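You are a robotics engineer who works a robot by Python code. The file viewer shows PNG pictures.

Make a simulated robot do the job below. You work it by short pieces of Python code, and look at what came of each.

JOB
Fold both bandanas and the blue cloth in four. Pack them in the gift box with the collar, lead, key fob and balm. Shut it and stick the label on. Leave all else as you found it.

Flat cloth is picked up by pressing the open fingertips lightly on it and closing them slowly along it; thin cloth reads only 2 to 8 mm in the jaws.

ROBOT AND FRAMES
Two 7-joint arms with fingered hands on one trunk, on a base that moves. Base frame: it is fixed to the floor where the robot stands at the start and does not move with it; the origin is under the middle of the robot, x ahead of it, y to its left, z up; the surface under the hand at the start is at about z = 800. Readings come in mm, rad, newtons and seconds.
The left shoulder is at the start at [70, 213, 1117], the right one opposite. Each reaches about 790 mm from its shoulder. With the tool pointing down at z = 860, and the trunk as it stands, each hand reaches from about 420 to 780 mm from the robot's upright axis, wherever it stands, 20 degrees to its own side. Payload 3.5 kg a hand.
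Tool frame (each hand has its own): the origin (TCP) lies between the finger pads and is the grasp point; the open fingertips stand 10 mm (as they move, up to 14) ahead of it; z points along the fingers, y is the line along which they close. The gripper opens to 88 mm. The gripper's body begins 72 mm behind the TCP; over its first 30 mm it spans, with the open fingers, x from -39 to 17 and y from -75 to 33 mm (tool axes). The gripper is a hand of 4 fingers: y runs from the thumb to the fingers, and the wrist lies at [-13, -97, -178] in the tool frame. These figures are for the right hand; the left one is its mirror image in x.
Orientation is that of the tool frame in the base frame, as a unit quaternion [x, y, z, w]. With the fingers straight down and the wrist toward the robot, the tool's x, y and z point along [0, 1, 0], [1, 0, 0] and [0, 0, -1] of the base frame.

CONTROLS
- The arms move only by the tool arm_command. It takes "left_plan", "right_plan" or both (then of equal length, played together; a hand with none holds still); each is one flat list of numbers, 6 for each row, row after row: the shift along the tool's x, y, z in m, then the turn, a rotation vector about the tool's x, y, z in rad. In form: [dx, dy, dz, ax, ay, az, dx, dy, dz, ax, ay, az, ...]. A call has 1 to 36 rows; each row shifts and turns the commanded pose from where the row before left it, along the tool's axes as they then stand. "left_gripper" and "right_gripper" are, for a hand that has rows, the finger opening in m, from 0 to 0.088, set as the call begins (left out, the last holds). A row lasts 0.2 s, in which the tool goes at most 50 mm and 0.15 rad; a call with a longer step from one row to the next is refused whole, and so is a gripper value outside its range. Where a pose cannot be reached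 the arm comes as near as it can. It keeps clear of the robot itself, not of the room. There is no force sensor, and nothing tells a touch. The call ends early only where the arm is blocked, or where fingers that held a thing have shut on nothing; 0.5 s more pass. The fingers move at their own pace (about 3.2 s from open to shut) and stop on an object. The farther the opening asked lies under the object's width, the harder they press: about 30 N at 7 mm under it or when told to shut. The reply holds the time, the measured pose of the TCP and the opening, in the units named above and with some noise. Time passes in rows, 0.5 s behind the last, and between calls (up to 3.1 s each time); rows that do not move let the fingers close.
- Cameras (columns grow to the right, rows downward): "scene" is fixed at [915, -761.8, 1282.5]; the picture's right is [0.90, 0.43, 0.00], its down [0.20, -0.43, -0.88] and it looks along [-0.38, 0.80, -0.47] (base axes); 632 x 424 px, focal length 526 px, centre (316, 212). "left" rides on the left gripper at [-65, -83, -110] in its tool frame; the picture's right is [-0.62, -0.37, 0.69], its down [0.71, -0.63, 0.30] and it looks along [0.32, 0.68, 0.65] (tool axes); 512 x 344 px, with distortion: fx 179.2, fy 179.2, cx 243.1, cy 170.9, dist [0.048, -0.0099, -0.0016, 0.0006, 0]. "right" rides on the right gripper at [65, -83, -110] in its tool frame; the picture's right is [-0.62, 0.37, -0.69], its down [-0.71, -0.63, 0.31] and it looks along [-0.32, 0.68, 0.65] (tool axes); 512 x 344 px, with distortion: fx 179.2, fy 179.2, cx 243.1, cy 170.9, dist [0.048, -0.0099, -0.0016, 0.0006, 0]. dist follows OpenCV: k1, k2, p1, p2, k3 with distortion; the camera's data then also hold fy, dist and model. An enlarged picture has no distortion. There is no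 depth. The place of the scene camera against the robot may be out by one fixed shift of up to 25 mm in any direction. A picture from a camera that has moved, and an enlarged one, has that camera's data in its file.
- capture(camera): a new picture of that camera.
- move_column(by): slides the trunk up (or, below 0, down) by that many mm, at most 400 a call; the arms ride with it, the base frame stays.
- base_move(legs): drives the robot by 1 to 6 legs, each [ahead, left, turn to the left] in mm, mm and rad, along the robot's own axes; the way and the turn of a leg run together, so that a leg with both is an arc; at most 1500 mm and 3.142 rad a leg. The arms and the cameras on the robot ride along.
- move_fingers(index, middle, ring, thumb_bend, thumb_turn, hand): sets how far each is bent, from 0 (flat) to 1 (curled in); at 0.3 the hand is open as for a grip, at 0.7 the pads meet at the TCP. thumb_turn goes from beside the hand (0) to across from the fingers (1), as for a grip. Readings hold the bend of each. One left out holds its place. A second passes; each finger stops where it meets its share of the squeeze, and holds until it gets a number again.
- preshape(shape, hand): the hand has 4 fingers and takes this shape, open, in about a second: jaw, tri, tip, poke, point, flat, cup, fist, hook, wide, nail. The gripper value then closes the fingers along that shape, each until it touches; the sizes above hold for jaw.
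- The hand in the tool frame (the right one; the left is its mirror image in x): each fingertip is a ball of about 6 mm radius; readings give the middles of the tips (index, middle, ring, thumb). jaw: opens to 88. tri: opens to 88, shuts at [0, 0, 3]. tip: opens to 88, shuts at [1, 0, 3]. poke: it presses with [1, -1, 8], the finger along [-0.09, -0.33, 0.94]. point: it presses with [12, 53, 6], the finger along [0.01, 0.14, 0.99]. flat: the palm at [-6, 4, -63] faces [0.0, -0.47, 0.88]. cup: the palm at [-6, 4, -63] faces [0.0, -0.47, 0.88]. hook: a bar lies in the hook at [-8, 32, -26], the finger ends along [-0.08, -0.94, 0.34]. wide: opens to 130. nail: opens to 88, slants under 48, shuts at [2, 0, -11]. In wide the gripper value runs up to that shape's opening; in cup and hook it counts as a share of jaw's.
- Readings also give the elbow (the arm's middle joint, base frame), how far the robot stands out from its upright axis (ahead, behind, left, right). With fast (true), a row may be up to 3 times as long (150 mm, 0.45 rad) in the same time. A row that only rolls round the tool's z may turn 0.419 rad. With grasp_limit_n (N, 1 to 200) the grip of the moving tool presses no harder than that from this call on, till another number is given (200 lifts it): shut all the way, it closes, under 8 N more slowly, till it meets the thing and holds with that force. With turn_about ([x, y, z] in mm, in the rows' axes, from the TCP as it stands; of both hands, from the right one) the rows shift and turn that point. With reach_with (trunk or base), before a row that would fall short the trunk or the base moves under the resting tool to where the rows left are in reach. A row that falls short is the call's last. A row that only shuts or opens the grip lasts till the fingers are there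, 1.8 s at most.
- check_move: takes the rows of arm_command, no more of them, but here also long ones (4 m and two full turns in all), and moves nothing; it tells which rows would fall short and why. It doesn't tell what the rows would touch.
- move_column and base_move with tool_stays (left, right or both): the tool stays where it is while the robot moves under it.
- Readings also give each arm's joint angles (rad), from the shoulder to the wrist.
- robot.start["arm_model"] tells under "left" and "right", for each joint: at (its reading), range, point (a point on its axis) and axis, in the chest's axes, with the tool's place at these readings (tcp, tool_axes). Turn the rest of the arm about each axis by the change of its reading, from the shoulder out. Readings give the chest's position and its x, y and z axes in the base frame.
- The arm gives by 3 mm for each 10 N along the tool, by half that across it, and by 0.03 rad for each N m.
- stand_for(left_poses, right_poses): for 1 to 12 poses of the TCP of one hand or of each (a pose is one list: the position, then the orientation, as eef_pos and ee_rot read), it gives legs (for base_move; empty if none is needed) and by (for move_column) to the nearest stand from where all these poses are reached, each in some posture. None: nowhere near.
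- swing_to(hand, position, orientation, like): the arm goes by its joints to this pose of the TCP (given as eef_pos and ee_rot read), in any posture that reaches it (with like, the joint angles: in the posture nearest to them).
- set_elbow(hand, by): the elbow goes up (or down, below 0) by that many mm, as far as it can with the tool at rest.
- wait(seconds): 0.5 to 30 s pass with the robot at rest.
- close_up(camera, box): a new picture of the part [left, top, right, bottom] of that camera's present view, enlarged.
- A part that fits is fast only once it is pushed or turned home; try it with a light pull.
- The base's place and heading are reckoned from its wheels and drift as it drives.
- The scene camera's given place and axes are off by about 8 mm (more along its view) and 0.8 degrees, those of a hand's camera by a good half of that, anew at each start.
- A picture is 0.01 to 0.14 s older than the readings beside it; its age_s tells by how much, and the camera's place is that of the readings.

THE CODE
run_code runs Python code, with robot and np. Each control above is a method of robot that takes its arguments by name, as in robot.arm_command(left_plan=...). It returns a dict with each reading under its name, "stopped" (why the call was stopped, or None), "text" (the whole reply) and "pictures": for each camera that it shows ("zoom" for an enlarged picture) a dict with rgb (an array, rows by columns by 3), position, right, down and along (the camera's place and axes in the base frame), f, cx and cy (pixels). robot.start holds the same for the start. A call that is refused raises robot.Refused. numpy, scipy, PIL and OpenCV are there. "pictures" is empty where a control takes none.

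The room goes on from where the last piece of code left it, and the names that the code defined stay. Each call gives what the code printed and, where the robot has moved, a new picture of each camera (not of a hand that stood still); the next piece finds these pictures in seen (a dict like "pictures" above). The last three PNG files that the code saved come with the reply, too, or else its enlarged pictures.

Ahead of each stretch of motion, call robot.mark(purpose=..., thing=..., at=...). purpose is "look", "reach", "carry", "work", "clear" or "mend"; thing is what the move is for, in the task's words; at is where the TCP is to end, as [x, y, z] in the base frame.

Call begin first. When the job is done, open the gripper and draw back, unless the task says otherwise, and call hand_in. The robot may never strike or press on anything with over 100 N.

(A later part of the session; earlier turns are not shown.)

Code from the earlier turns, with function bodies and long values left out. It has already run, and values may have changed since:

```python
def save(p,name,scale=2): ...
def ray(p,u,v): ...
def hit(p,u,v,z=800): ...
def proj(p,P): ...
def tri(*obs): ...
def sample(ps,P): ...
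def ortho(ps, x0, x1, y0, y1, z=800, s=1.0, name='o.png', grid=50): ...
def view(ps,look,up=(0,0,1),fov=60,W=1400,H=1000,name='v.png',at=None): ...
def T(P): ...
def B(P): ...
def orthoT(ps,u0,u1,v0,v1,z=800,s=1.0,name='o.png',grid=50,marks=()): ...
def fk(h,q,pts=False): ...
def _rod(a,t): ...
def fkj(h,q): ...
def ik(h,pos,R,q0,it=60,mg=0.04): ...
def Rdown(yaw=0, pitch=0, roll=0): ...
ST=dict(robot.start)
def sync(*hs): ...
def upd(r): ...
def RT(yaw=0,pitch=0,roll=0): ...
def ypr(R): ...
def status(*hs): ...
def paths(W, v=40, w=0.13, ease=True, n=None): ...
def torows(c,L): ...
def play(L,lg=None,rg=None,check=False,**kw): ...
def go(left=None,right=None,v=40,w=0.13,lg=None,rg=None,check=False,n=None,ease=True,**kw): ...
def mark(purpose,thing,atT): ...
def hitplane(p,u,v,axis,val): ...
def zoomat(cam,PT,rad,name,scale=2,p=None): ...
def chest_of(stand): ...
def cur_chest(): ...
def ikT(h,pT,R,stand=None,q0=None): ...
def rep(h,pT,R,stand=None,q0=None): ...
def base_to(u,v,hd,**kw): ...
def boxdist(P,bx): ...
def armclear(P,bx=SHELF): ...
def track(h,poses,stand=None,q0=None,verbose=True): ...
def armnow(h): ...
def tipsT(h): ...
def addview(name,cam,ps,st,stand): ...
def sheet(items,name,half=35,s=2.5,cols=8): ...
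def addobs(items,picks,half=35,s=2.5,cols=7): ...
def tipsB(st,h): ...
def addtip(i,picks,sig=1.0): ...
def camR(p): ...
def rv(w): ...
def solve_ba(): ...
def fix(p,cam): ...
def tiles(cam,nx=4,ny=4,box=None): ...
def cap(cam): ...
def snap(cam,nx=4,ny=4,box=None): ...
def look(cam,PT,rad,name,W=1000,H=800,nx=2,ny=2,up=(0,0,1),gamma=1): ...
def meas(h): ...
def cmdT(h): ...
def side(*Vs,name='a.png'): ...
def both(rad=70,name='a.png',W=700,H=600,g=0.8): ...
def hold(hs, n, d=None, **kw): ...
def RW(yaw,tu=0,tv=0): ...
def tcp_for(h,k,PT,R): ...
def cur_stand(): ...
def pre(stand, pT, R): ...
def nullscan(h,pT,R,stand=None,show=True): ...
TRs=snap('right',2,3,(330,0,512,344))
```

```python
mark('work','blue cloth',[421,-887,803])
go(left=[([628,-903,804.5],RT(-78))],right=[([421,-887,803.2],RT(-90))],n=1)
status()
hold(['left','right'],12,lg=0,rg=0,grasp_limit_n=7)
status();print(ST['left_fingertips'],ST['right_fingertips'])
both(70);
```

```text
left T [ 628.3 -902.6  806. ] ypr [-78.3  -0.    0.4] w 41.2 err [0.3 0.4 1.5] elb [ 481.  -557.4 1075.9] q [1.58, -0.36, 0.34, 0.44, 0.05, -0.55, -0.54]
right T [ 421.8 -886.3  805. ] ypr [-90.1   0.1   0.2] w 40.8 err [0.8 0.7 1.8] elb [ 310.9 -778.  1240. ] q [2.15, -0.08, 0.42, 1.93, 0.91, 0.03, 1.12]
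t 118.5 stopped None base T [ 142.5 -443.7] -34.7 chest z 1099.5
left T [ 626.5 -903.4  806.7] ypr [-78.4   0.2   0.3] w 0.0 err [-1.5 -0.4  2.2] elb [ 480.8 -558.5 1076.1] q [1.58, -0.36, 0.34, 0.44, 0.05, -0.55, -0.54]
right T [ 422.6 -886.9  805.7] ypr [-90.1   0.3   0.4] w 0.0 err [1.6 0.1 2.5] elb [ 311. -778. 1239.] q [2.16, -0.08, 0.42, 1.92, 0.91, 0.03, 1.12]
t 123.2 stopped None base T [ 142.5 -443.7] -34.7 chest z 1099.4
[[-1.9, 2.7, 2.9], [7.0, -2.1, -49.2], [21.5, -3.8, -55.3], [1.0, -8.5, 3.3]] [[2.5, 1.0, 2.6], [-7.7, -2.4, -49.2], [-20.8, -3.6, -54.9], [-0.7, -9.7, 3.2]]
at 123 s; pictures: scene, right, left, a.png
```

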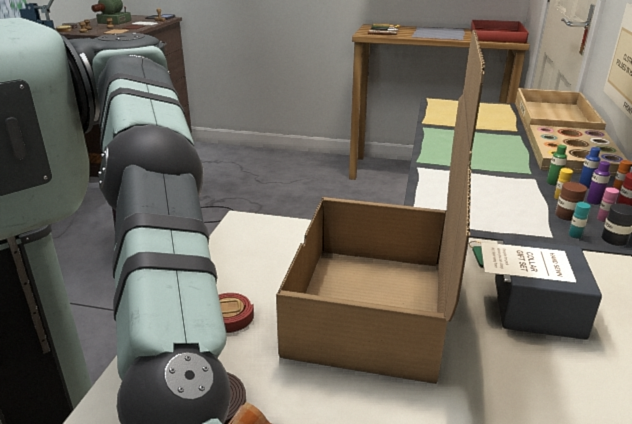

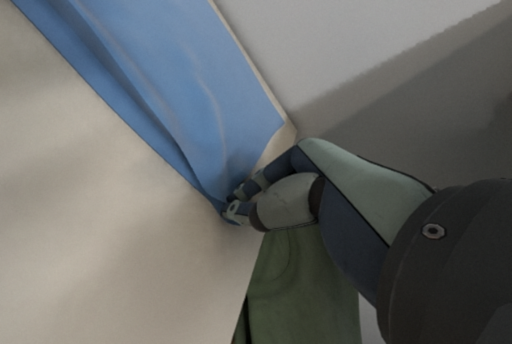

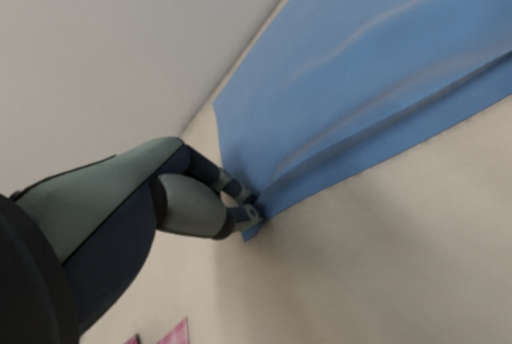

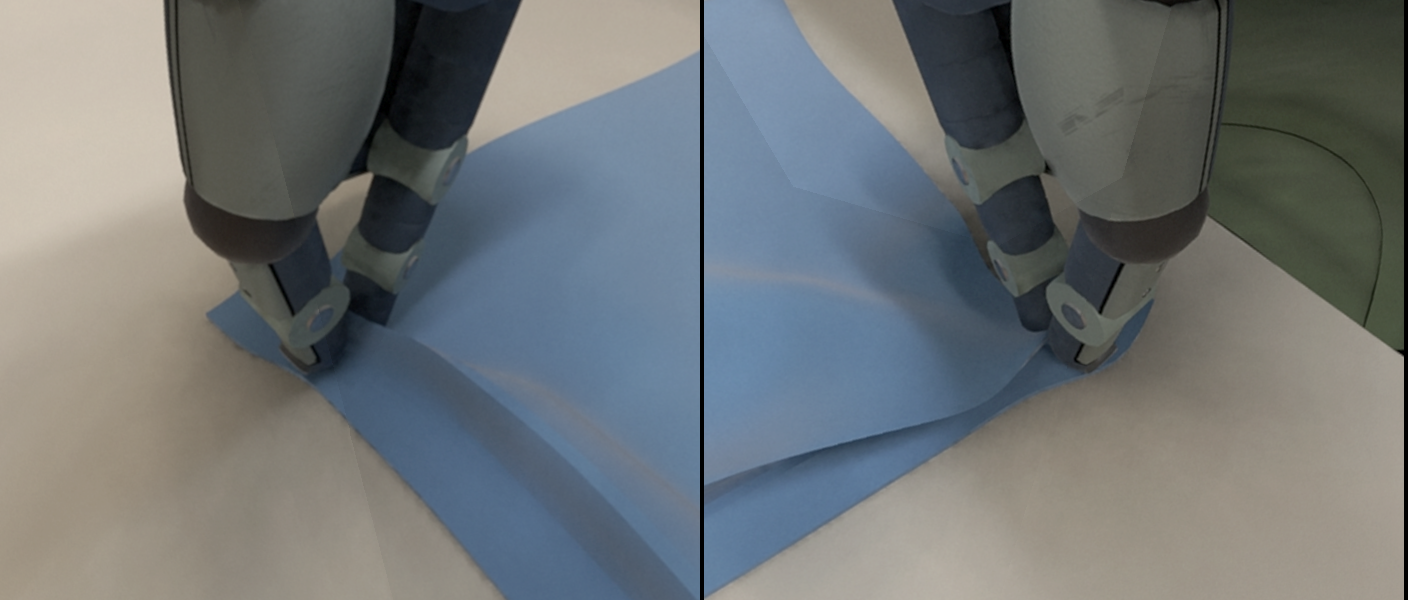

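```python
mark('work','blue cloth',[424,-840,845])
go(left=[([625,-902,812],None),([623,-853,845],RT(-84))],right=[([423,-886,811],None),([425,-840,845],RT(-88))],v=[4,16],lg=0,rg=0,grasp_limit_n=15)
status();print(ST['left_fingertips'],ST['right_fingertips'],armclear(armnow('right')))
both(120);
```

```text
left T [ 623.1 -852.7  843.8] ypr [-83.9   0.1  -0.1] w 0.0 err [ 0.1  0.3 -1.2] elb [ 520.  -517.1 1169. ] q [1.9, -0.14, 0.51, 1.03, 0.05, -0.36, -0.7]
right T [ 425.7 -839.9  845. ] ypr [-87.9  -0.   -0.1] w 0.0 err [ 0.7  0.1 -0. ] elb [ 300.7 -746.8 1273.1] q [2.3, -0.13, 0.55, 2.04, 0.96, -0.07, 1.19]
t 125.6 stopped None base T [ 142.5 -443.7] -34.7 chest z 1097.7
[[-1.9, 2.7, 2.9], [7.0, -2.1, -49.2], [21.5, -3.8, -55.3], [2.4, -9.0, 2.3]] [[2.5, 1.0, 2.6], [-7.7, -2.4, -49.2], [-20.8, -3.6, -54.9], [-1.2, -6.0, 2.9]] 103.96525754907948
at 127 s; pictures: scene, right, left, a.png
```

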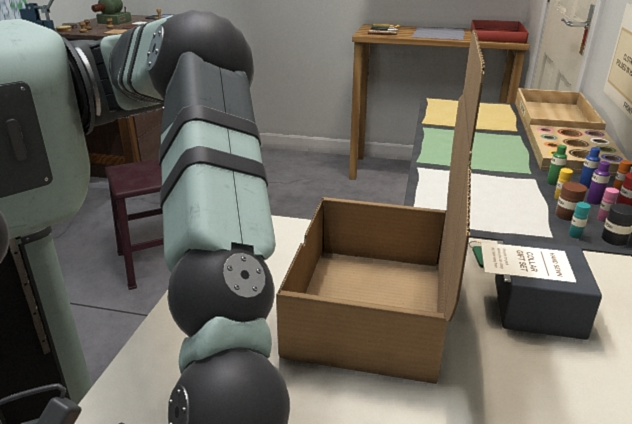

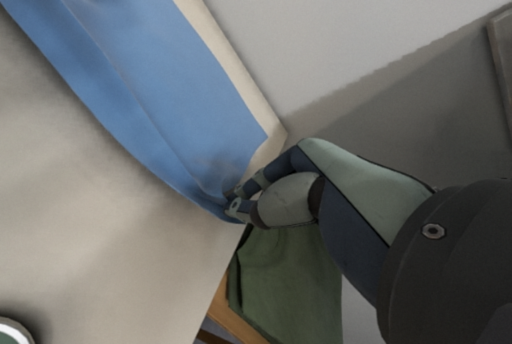

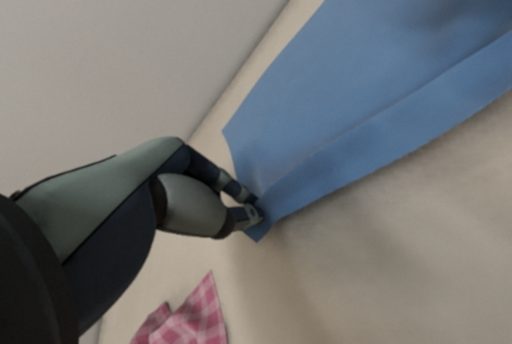

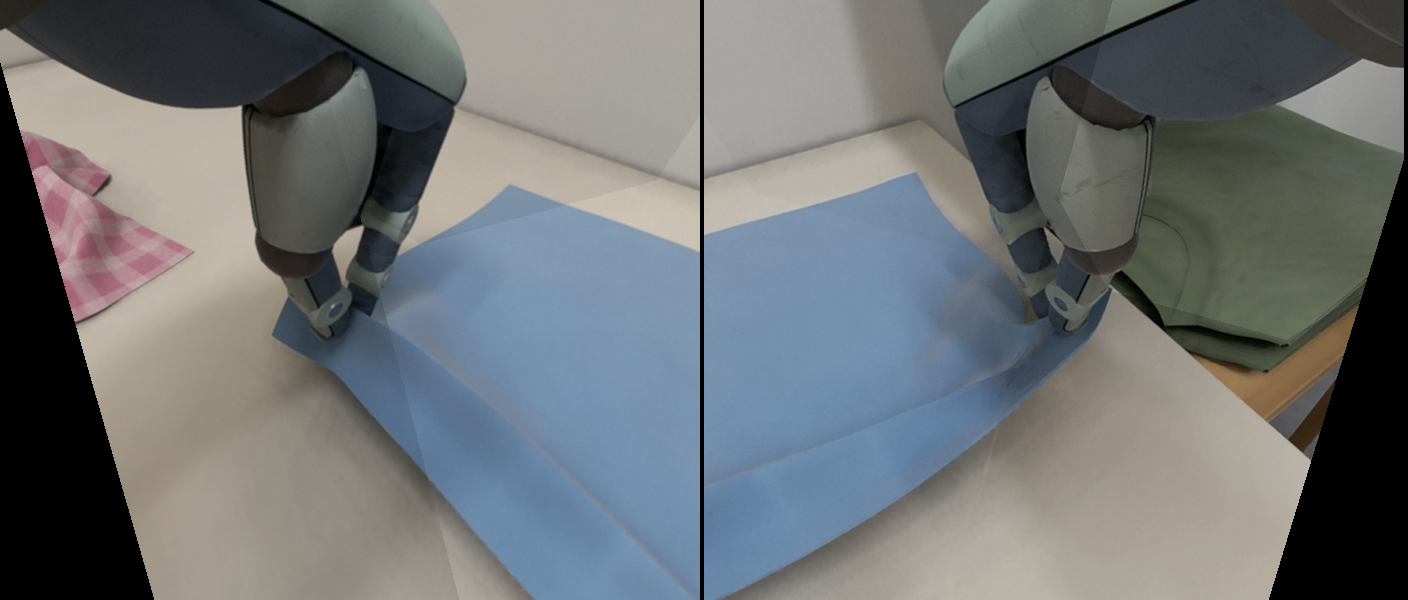

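```python
WL=[([624,-790,865],RT(-86)),([624,-722,878],RT(-86))];WR=[([426,-779,865],RT(-86)),([426,-713,878],RT(-82))]
track('left',WL);track('right',WR)
mark('work','blue cloth',WR[-1][0])
go(left=WL,right=WR,v=18)
status();print(ST['left_fingertips'],ST['right_fingertips'],armclear(armnow('right')))
both(140)
TR=snap('right',3,3,(0,0,320,330));TL=snap('left',3,3,(150,0,512,300))
orthoT(TR,350,700,-1000,-650,z=799,s=2.4,name='b.png',grid=20);orthoT(TL,350,700,-1000,-650,z=799,s=2.4,name='c.png',grid=20);
```

```text
left [ 624 -790  865] ypr [-86.  -0.   0.] OK  q 2.07 0.01 0.48 1.36 -0.01 -0.27 -0.76 elb [ 540. -472. 1217.] j5 [ 613. -640. 1090.] shelf 276/253
   left [ 624 -722  878] ypr [-86.  -0.   0.] OK  q 2.22 0.16 0.42 1.65 -0.04 -0.18 -0.84 elb [ 548. -421. 1254.] j5 [ 616. -576. 1107.] shelf 306/279
   right [ 426 -779  865] ypr [-86.  -0.   0.] OK  q 2.38 -0.22 0.71 2.10 1.01 -0.17 1.30 elb [ 300. -712. 1288.] j5 [ 392. -639. 1098.] shelf 138/108
   right [ 426 -713  878] ypr [-82.  -0.   0.] OK  q 2.45 -0.32 0.90 2.13 1.05 -0.26 1.40 elb [ 299. -672. 1297.] j5 [ 376. -577. 1110.] shelf 173/144
left T [ 625.1 -722.4  876.7] ypr [-86.1   0.2  -0.3] w 0.0 err [ 1.1 -0.4 -1.3] elb [ 546.3 -421.6 1256. ] q [2.22, 0.16, 0.41, 1.66, -0.06, -0.17, -0.83]
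right T [ 426.3 -712.6  877.5] ypr [-81.8   0.1  -0.2] w 0.0 err [ 0.3  0.4 -0.5] elb [ 304.7 -689.  1288. ] q [2.38, -0.28, 0.96, 2.11, 1.16, -0.24, 1.37]
t 129.6 stopped None base T [ 142.5 -443.7] -34.7 chest z 1099.0
[[-1.9, 2.7, 2.9], [7.0, -2.1, -49.2], [21.5, -3.8, -55.3], [2.0, -10.6, 2.5]] [[2.5, 1.0, 2.6], [-7.7, -2.4, -49.2], [-20.8, -3.6, -54.9], [-1.2, -6.0, 2.9]] 170.06976697776543
at 131 s; pictures: scene, right, left, a.png, b.png, c.png
```

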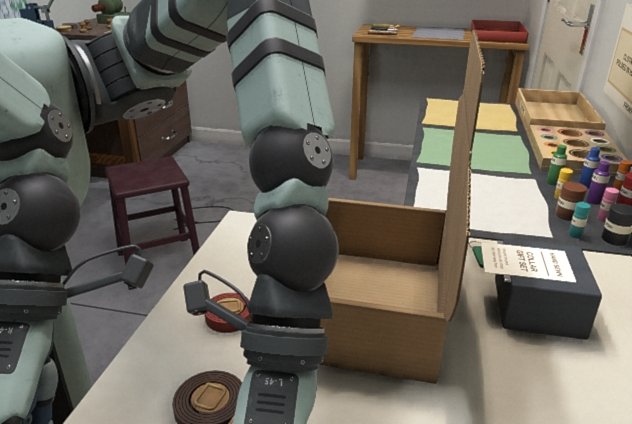

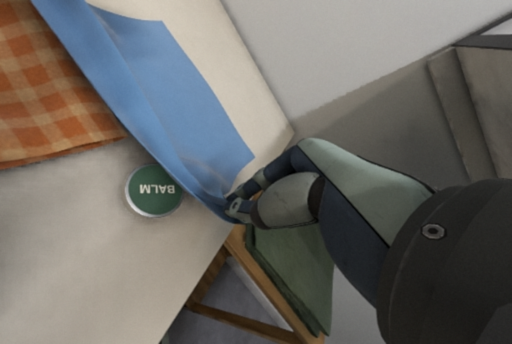

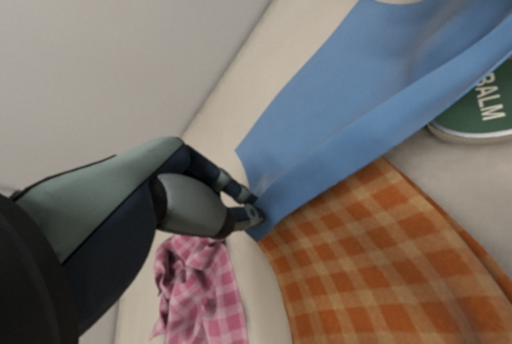

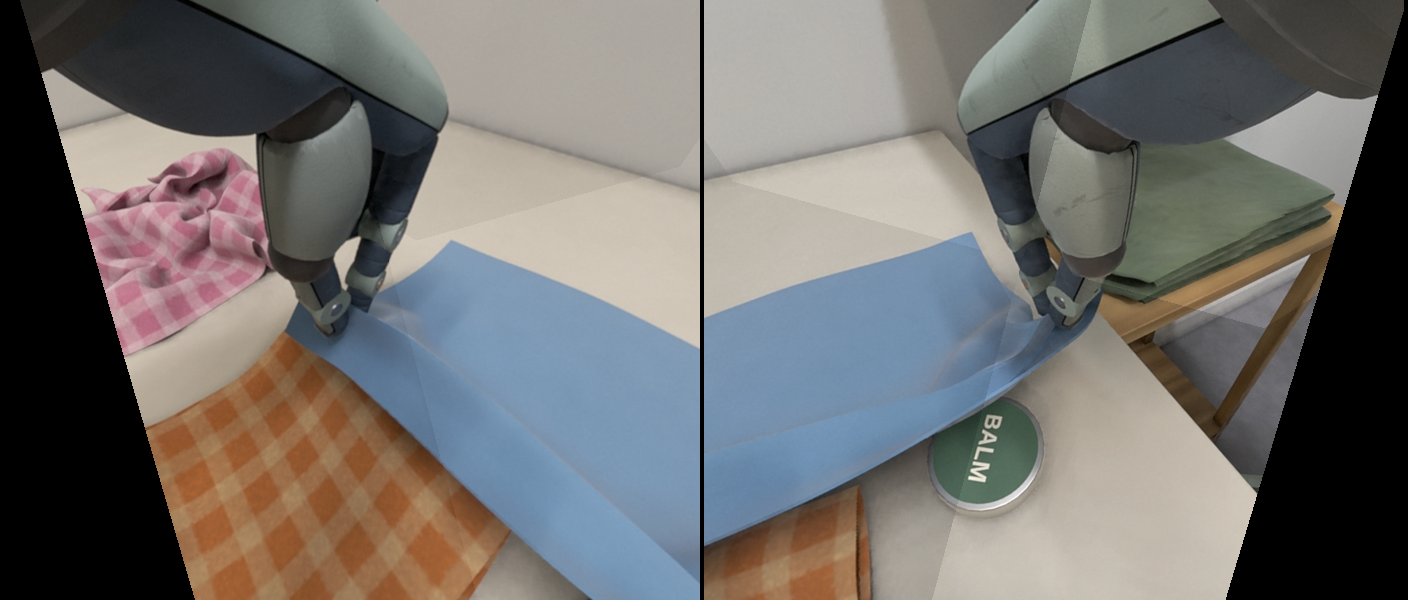

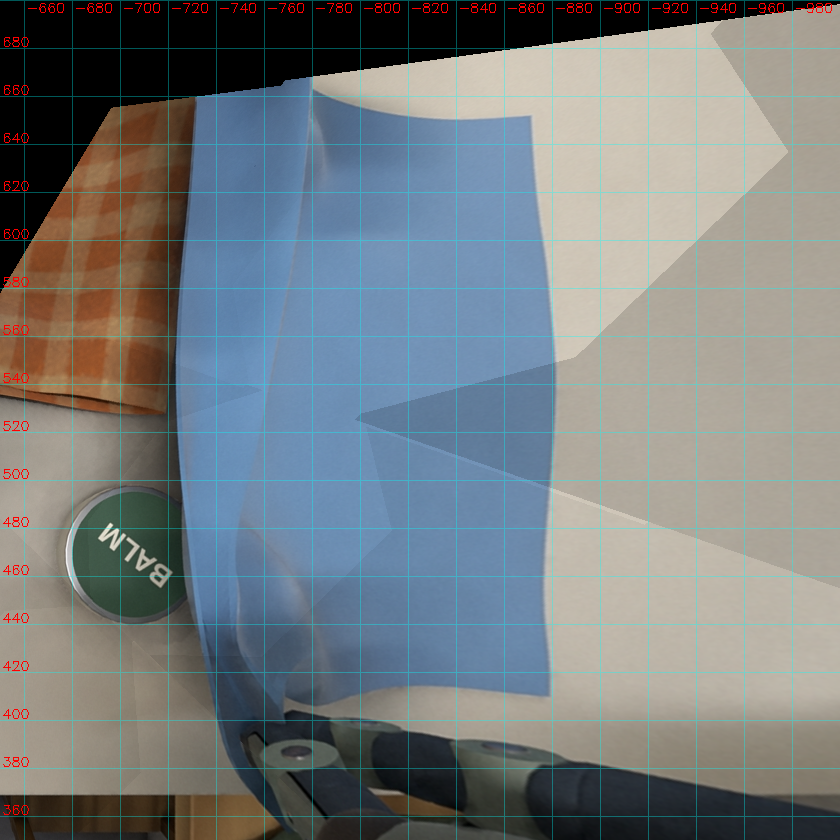

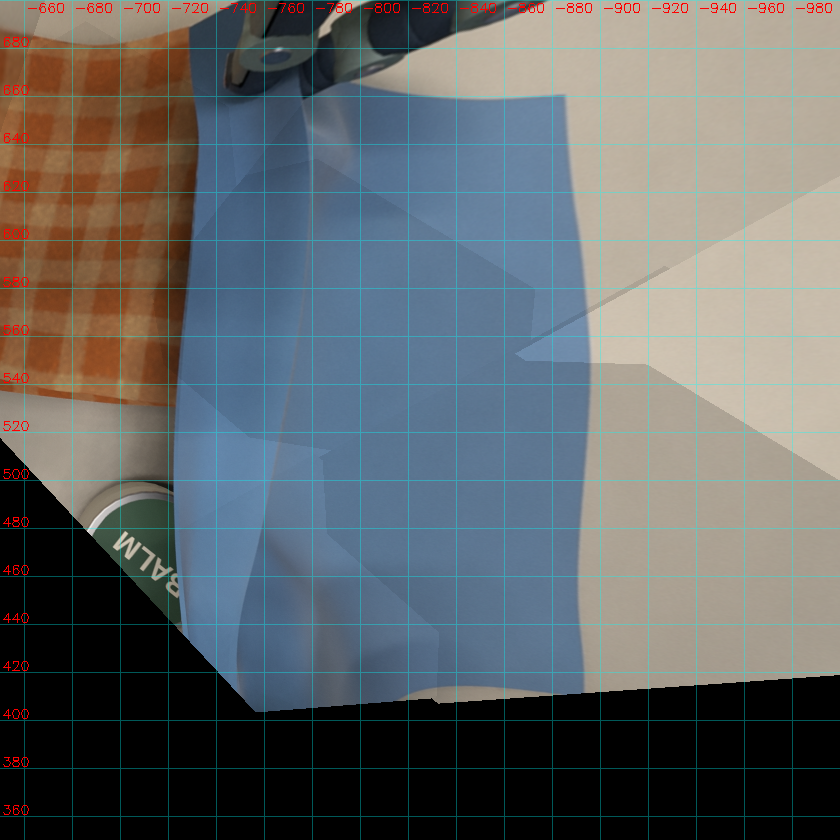

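```python
WL=[([628,-762,872],RT(-86,-4)),([631,-800,848],RT(-86,-9)),([633,-836,820],RT(-85,-12))]
WR=[([428,-755,872],RT(-86,-4)),([429,-793,848],RT(-88,-9)),([430,-828,819],RT(-89,-12))]
track('left',WL);track('right',WR)
mark('work','blue cloth',WR[-1][0])
go(left=WL,right=WR,v=14)
status();print(ST['left_fingertips'],ST['right_fingertips'],armclear(armnow('right')))
both(120)
TR=snap('right',3,3,(0,0,320,330));TL=snap('left',3,3,(150,0,512,300))
orthoT(TR,350,700,-1000,-650,z=800,s=2.4,name='b.png',grid=20);orthoT(TL,350,700,-1000,-650,z=800,s=2.4,name='c.png',grid=20);
```

```text
left [ 628 -762  872] ypr [-86.  -4.   0.] OK  q 2.13 0.03 0.45 1.42 0.01 -0.32 -0.76 elb [ 537. -462. 1233.] j5 [ 615. -627. 1105.] shelf 285/285
   left [ 631 -800  848] ypr [-86.  -9.   0.] OK  q 1.98 -0.12 0.44 1.10 0.07 -0.50 -0.72 elb [ 524. -505. 1190.] j5 [ 612. -680. 1083.] shelf 269/269
   left [ 633 -836  820] ypr [-85. -12.  -0.] OK  q 1.76 -0.26 0.39 0.69 0.12 -0.70 -0.70 elb [ 504. -541. 1125.] j5 [ 606. -725. 1049.] shelf 243/243
   right [ 428 -755  872] ypr [-86.  -4.   0.] OK  q 2.34 -0.13 0.84 2.09 1.10 -0.20 1.27 elb [ 296. -734. 1286.] j5 [ 393. -631. 1113.] shelf 146/146
   right [ 429 -793  848] ypr [-88.  -9.   0.] OK  q 2.26 -0.01 0.72 2.04 1.02 -0.13 1.15 elb [ 290. -777. 1271.] j5 [ 404. -689. 1100.] shelf 113/113
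   right [ 430 -828  819] ypr [-89. -12.   0.] OK  q 2.18 0.08 0.62 1.96 0.95 -0.07 1.03 elb [ 286. -808. 1249.] j5 [ 411. -737. 1077.] shelf 71/71
left T [ 634.  -836.4  818.3] ypr [-85.3 -11.7   0.2] w 0.0 err [ 1.  -0.4 -1.7] elb [ 504.6 -539.4 1134.1] q [1.78, -0.25, 0.39, 0.75, 0.11, -0.66, -0.7]
right T [ 430.6 -827.9  818.3] ypr [-88.9 -11.7  -0.3] w 0.0 err [ 0.6  0.1 -0.7] elb [ 287.6 -803.3 1251. ] q [2.19, 0.05, 0.62, 1.96, 0.95, -0.08, 1.04]
t 134.5 stopped None base T [ 142.5 -443.8] -34.7 chest z 1099.0
[[-1.9, 0.5, 2.8], [7.0, -2.1, -49.2], [21.5, -3.8, -55.3], [2.0, -10.6, 2.5]] [[2.5, 1.0, 2.6], [-7.7, -2.4, -49.2], [-20.8, -3.6, -54.9], [-0.9, -4.9, 3.5]] 76.00770889535583
at 135 s; pictures: scene, right, left, a.png, b.png, c.png
```

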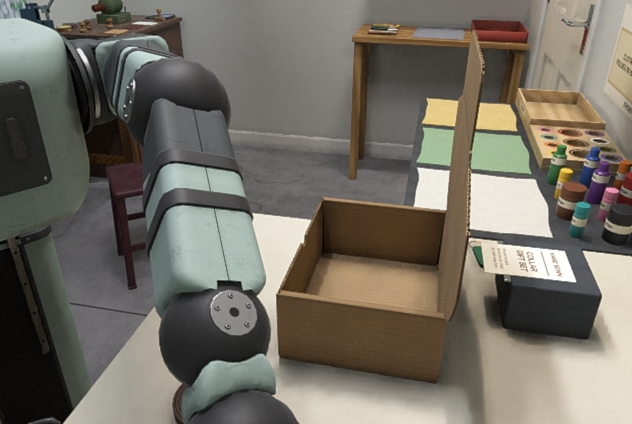

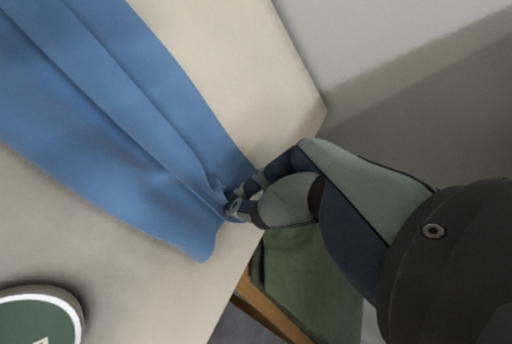

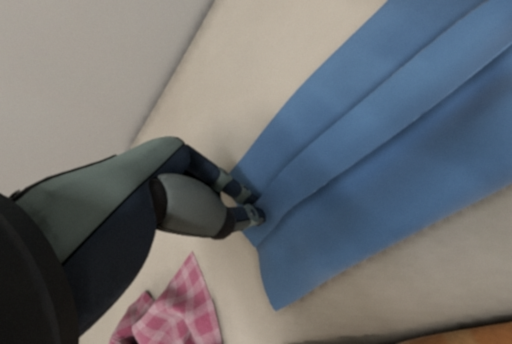

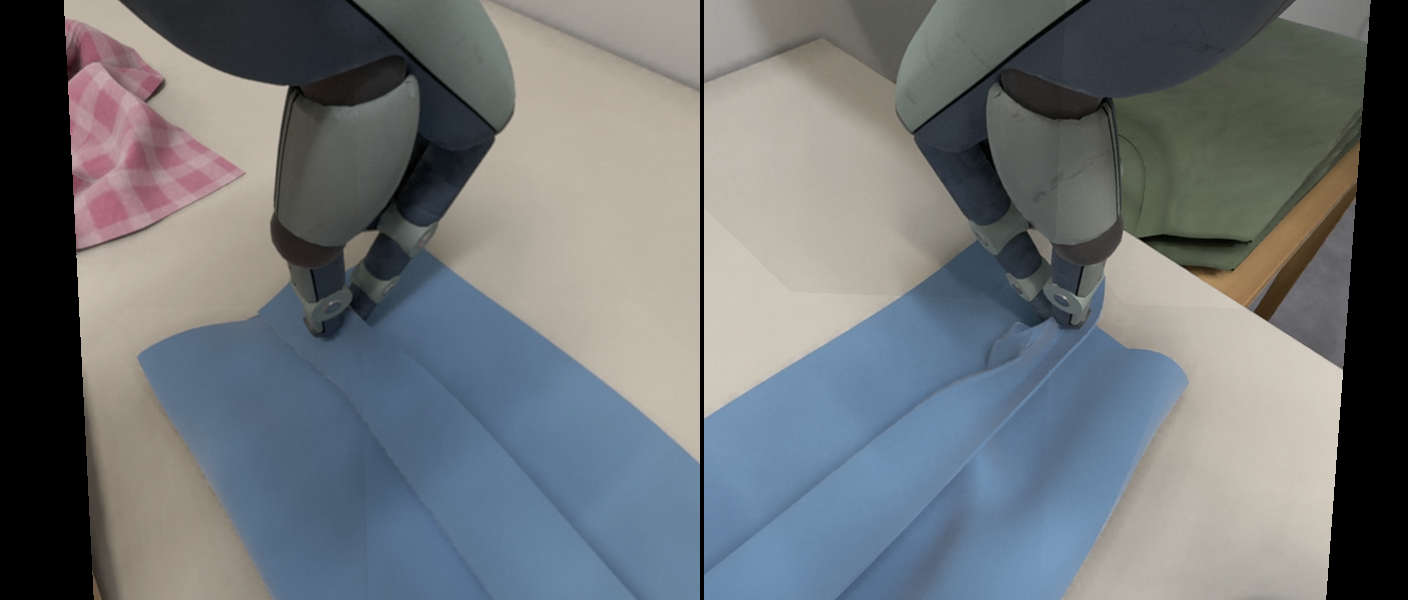

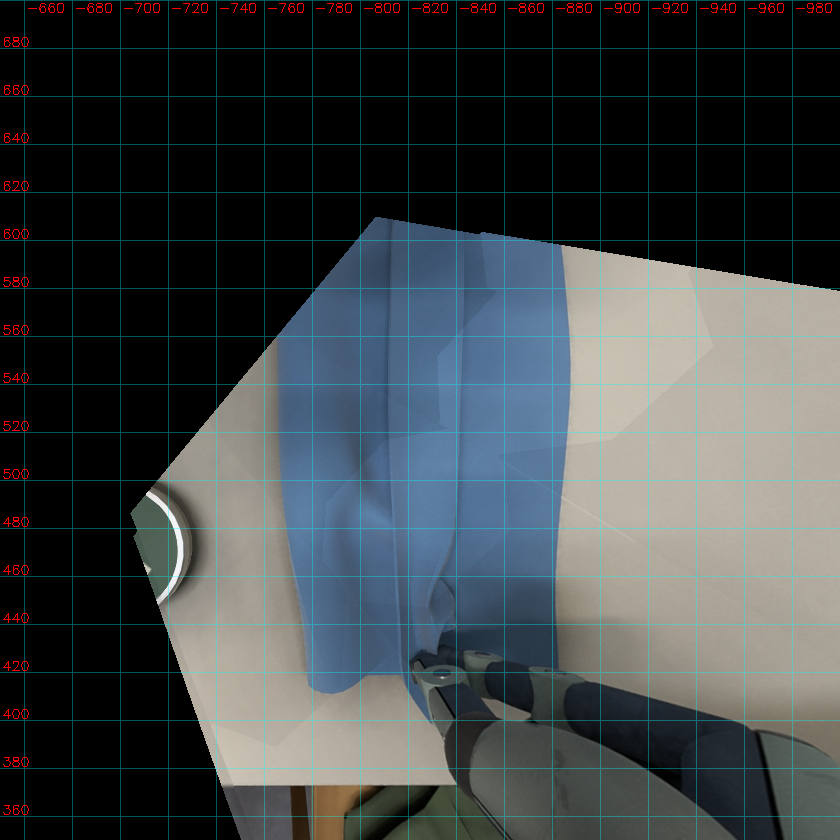

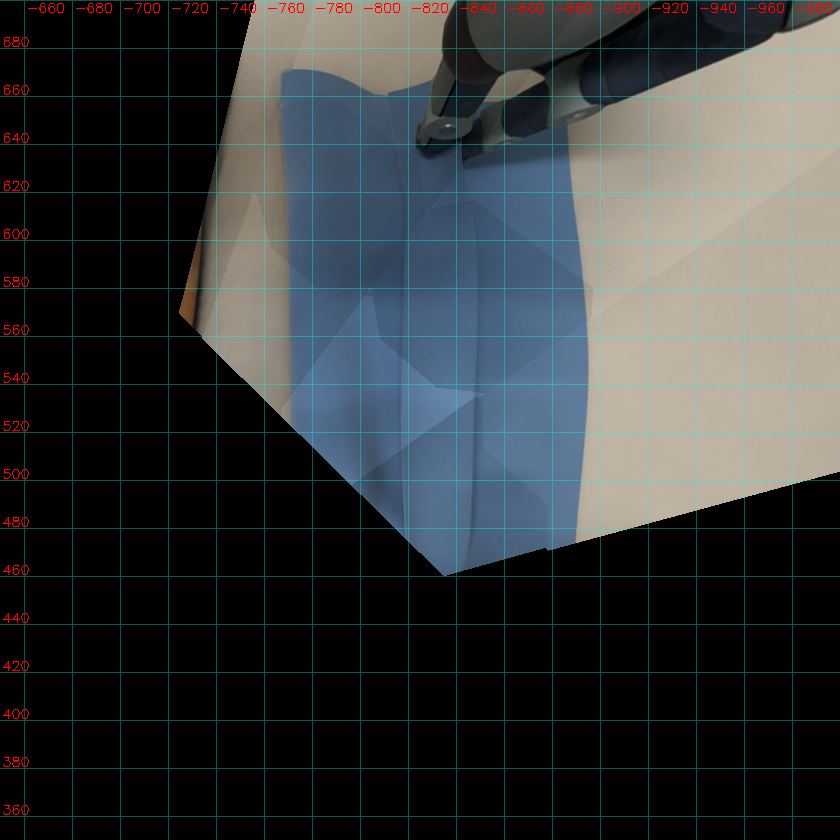

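```python
mark('clear','blue cloth',[432,-826,850])
hold(['left','right'],3,lg=30,rg=30)
go(left=[([632,-834,850],RT(-85,-4))],right=[([432,-826,850],RT(-88,-4))],v=12)
status()
both(120)
TR=snap('right',3,3,(0,0,320,330));TL=snap('left',3,3,(150,0,512,300))
orthoT(TR,350,700,-1000,-650,z=801,s=2.4,name='b.png',grid=20);orthoT(TL,350,700,-1000,-650,z=801,s=2.4,name='c.png',grid=20);
```

```text
left T [ 632.2 -834.4  848.7] ypr [-85.3  -3.9   0.1] w 31.6 err [ 0.2 -0.4 -1.3] elb [ 519.7 -514.1 1176.9] q [1.93, -0.14, 0.46, 1.03, 0.04, -0.45, -0.7]
right T [ 433.  -825.4  849.4] ypr [-87.9  -4.1  -0.2] w 31.2 err [ 1.   0.6 -0.6] elb [ 292.7 -772.6 1270. ] q [2.26, -0.04, 0.66, 2.0, 1.04, -0.1, 1.12]
t 137.2 stopped None base T [ 142.5 -443.7] -34.7 chest z 1099.0
at 137 s; pictures: scene, right, left, a.png, b.png, c.png
```

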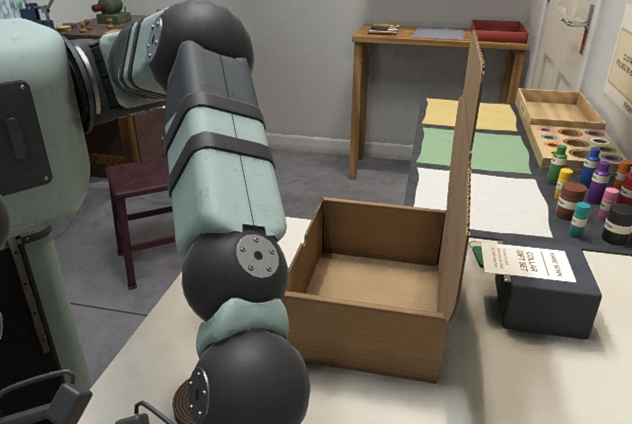

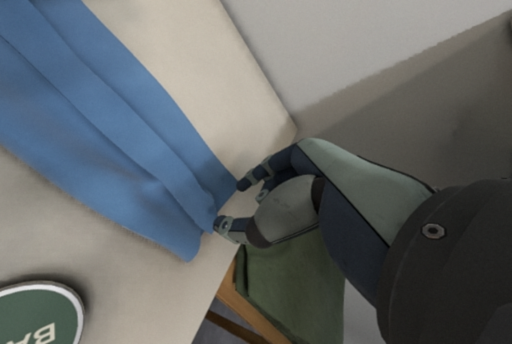

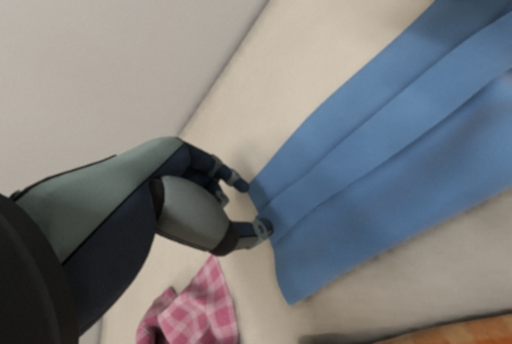

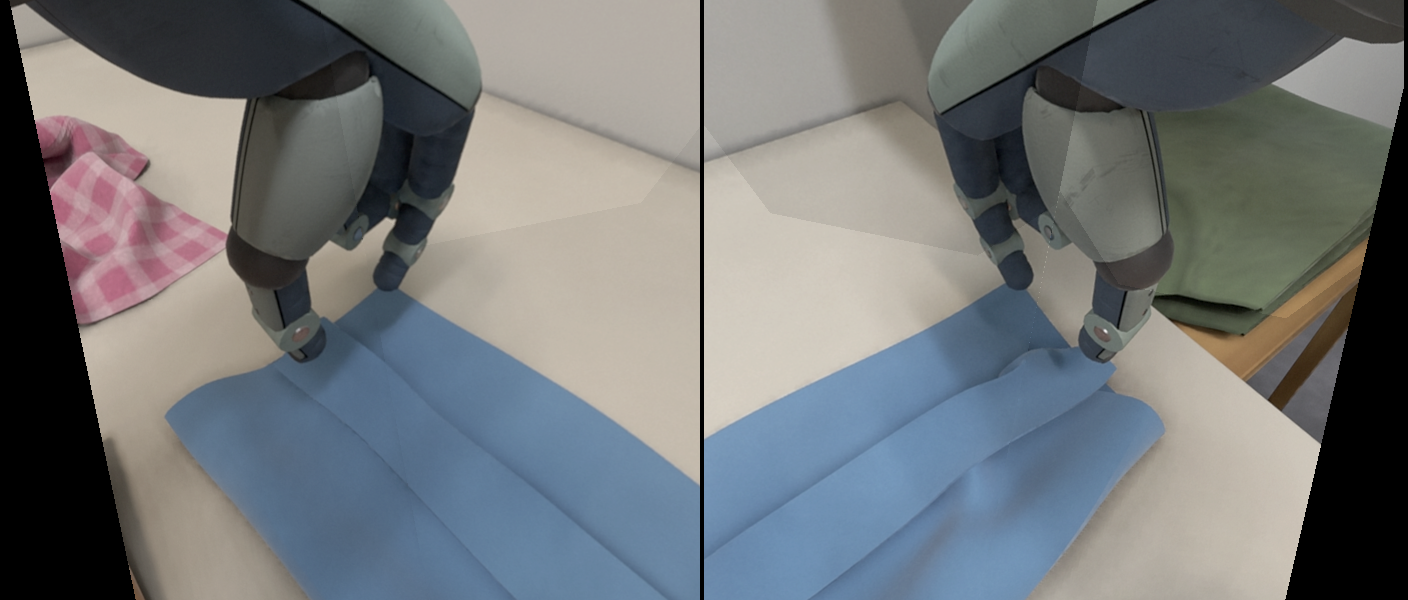

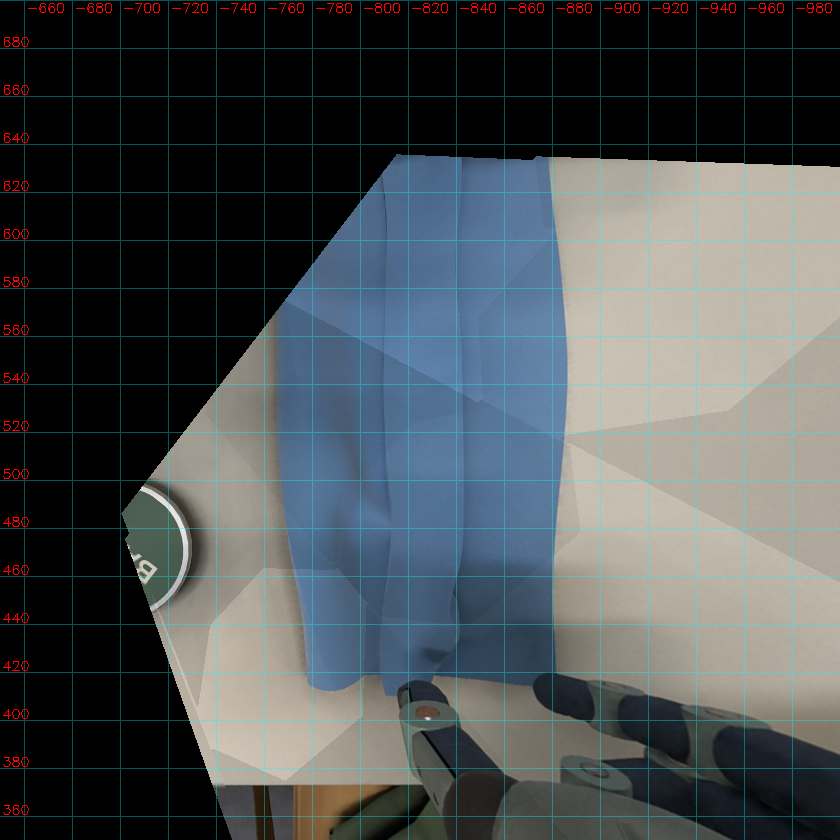

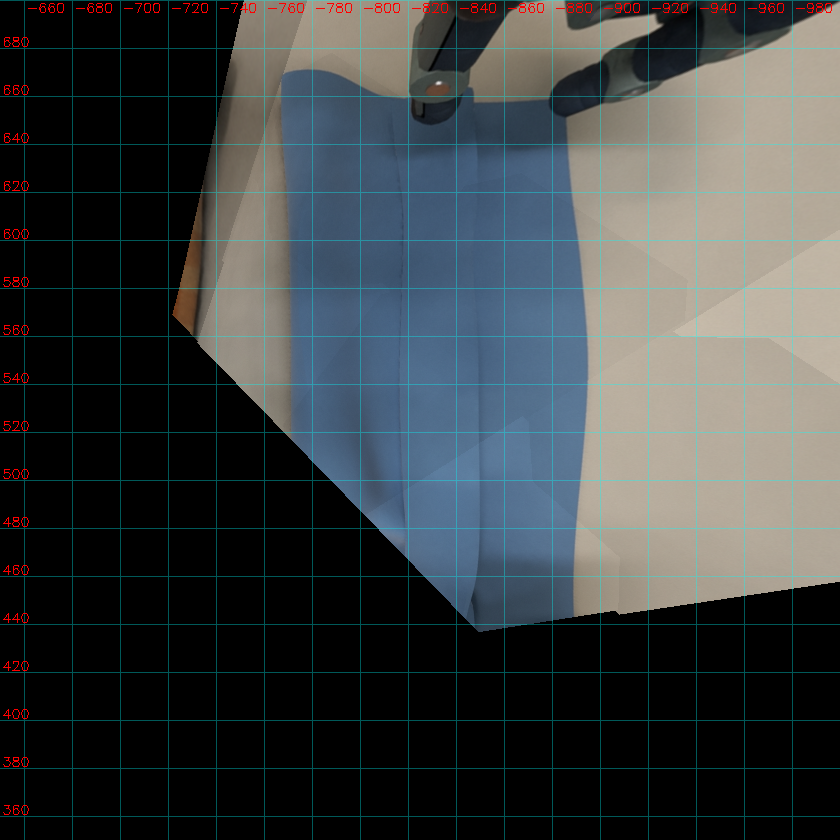

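```python
Rl=RT(-84,10);Rr=RT(-88,10)
al=tcp_for('left',3,[628,-803,805.5],Rl);ar=tcp_for('right',3,[440,-798,804.8],Rr)
mark('work','blue cloth',ar)
track('right',[(ar,Rr),(ar+[0,-80,0],Rr)]);track('left',[(al,Rl),(al+[0,-80,0],Rl)])
go(left=[(al+[0,0,12],Rl),(al,Rl)],right=[(ar+[0,0,12],Rr),(ar,Rr)],v=[16,6])
status()
both(60);
```

```text
right [ 441. -820.  811.] ypr [-88.  10.  -0.] OK  q 2.09 -0.31 0.60 1.91 1.19 -0.02 1.34 elb [ 346. -715. 1216.] j5 [ 421. -641. 1019.] shelf 144/111
   right [ 441. -900.  811.] ypr [-88.  10.  -0.] OK  q 2.08 -0.16 0.44 1.85 1.07 0.09 1.14 elb [ 330. -762. 1218.] j5 [ 428. -723. 1021.] shelf 88/88
   left [ 630. -823.  810.] ypr [-84.  10.   0.] OK  q 1.87 0.00 0.47 1.25 -0.14 -0.05 -0.80 elb [ 554. -484. 1160.] j5 [ 621. -642. 1016.] shelf 295/263
   left [ 630. -903.  810.] ypr [-84.  10.   0.] OK  q 1.65 -0.21 0.50 0.69 -0.05 -0.31 -0.74 elb [ 515. -535. 1095.] j5 [ 608. -716. 1004.] shelf 257/257
left T [ 631.3 -822.1  811.8] ypr [-83.9  10.   -0.1] w 29.2 err [1.4 0.7 1.5] elb [ 551.4 -483.4 1164. ] q [1.88, 0.0, 0.46, 1.27, -0.14, -0.04, -0.8]
right T [ 441.6 -819.4  810.1] ypr [-87.8   9.9  -0.2] w 31.2 err [ 0.8  0.3 -1.3] elb [ 344.6 -712.7 1216.1] q [2.09, -0.32, 0.6, 1.9, 1.18, -0.02, 1.33]
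t 139.2 stopped None base T [ 142.5 -443.7] -34.7 chest z 1099.1
at 139 s; pictures: scene, right, left, a.png
```

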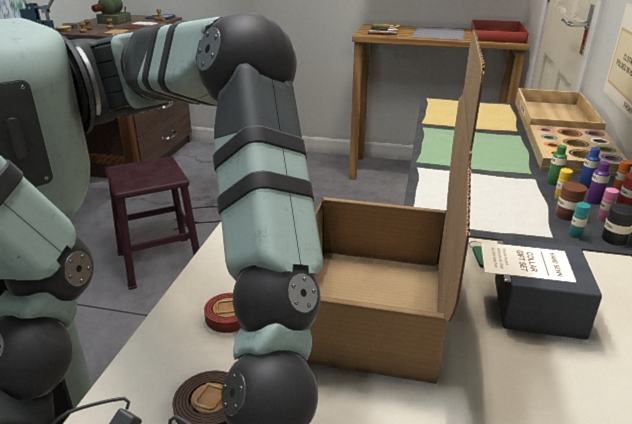

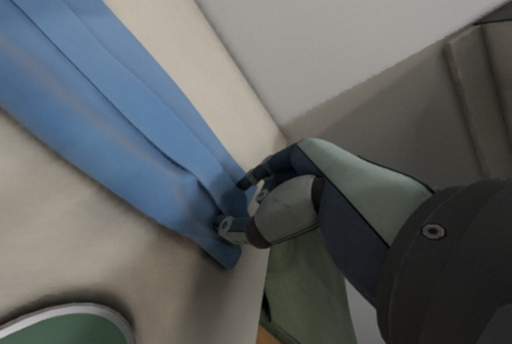

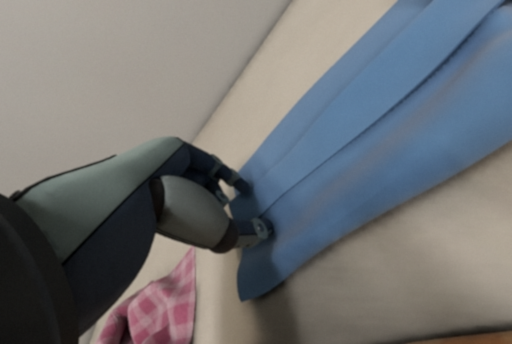

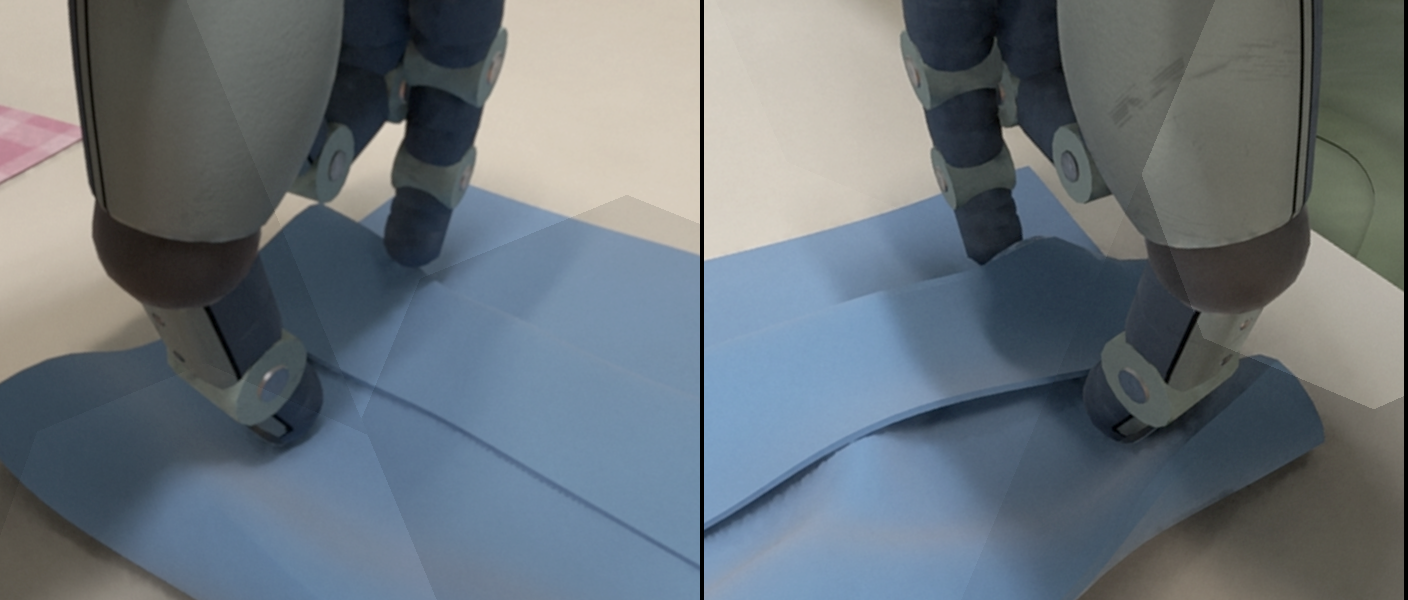

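```python
pl=cmdT('left');pr=cmdT('right')
mark('work','blue cloth',pr+[0,-85,25])
go(left=[(pl+[0,-12,5.5],None)],right=[(pr+[0,-12,2.0],None)],n=5,ease=False,lg=56,rg=56)
status();print(tipsT('left')[[0,3]],tipsT('right')[[0,3]])
pl=cmdT('left');pr=cmdT('right')
go(left=[(pl+[0,-35,0],None),(pl+[0,-68,3],None),(pl+[0,-72,30],None)],right=[(pr+[0,-35,0],None),(pr+[0,-68,3],None),(pr+[0,-72,30],None)],v=[9,11,14])
status();print(armclear(armnow('right')))
both(120)
TR=snap('right',3,3,(0,0,320,344));TL=snap('left',3,3,(150,0,512,344))
orthoT(TR,350,700,-1000,-650,z=801,s=2.4,name='b.png',grid=20);orthoT(TL,350,700,-1000,-650,z=801,s=2.4,name='c.png',grid=20);
```

```text
left T [ 630.9 -834.5  815.2] ypr [-83.9  10.   -0.1] w 55.2 err [ 0.9  0.2 -0.6] elb [ 547.8 -490.8 1160.9] q [1.87, -0.02, 0.47, 1.22, -0.13, -0.07, -0.78]
right T [ 441.6 -832.   812.8] ypr [-87.9   9.9  -0.2] w 56.4 err [ 0.9 -0.3 -0.6] elb [ 341.9 -719.6 1220. ] q [2.1, -0.29, 0.58, 1.91, 1.17, -0.01, 1.31]
t 141.3 stopped None base T [ 142.5 -443.7] -34.7 chest z 1099.2
[[ 634.5 -868.7  817.4]
 [ 627.  -801.2  807. ]] [[ 442.4 -865.2  816.4]
 [ 439.8 -797.7  803.6]]
left T [ 630.  -907.5  844.7] ypr [-83.9   9.7  -0.1] w 55.2 err [ 0.  -0.7 -1.1] elb [ 513.2 -532.9 1124.9] q [1.75, -0.21, 0.51, 0.78, -0.04, -0.32, -0.7]
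right T [ 440.9 -903.7  842.6] ypr [-87.7  10.    0. ] w 56.0 err [ 0.1 -0.  -0.8] elb [ 314.7 -762.2 1244.2] q [2.18, -0.13, 0.48, 1.89, 1.09, 0.05, 1.1]
t 144.1 stopped None base T [ 142.5 -443.7] -34.7 chest z 1098.5
94.49962954128435
at 144 s; pictures: scene, right, left, a.png, b.png, c.png
```

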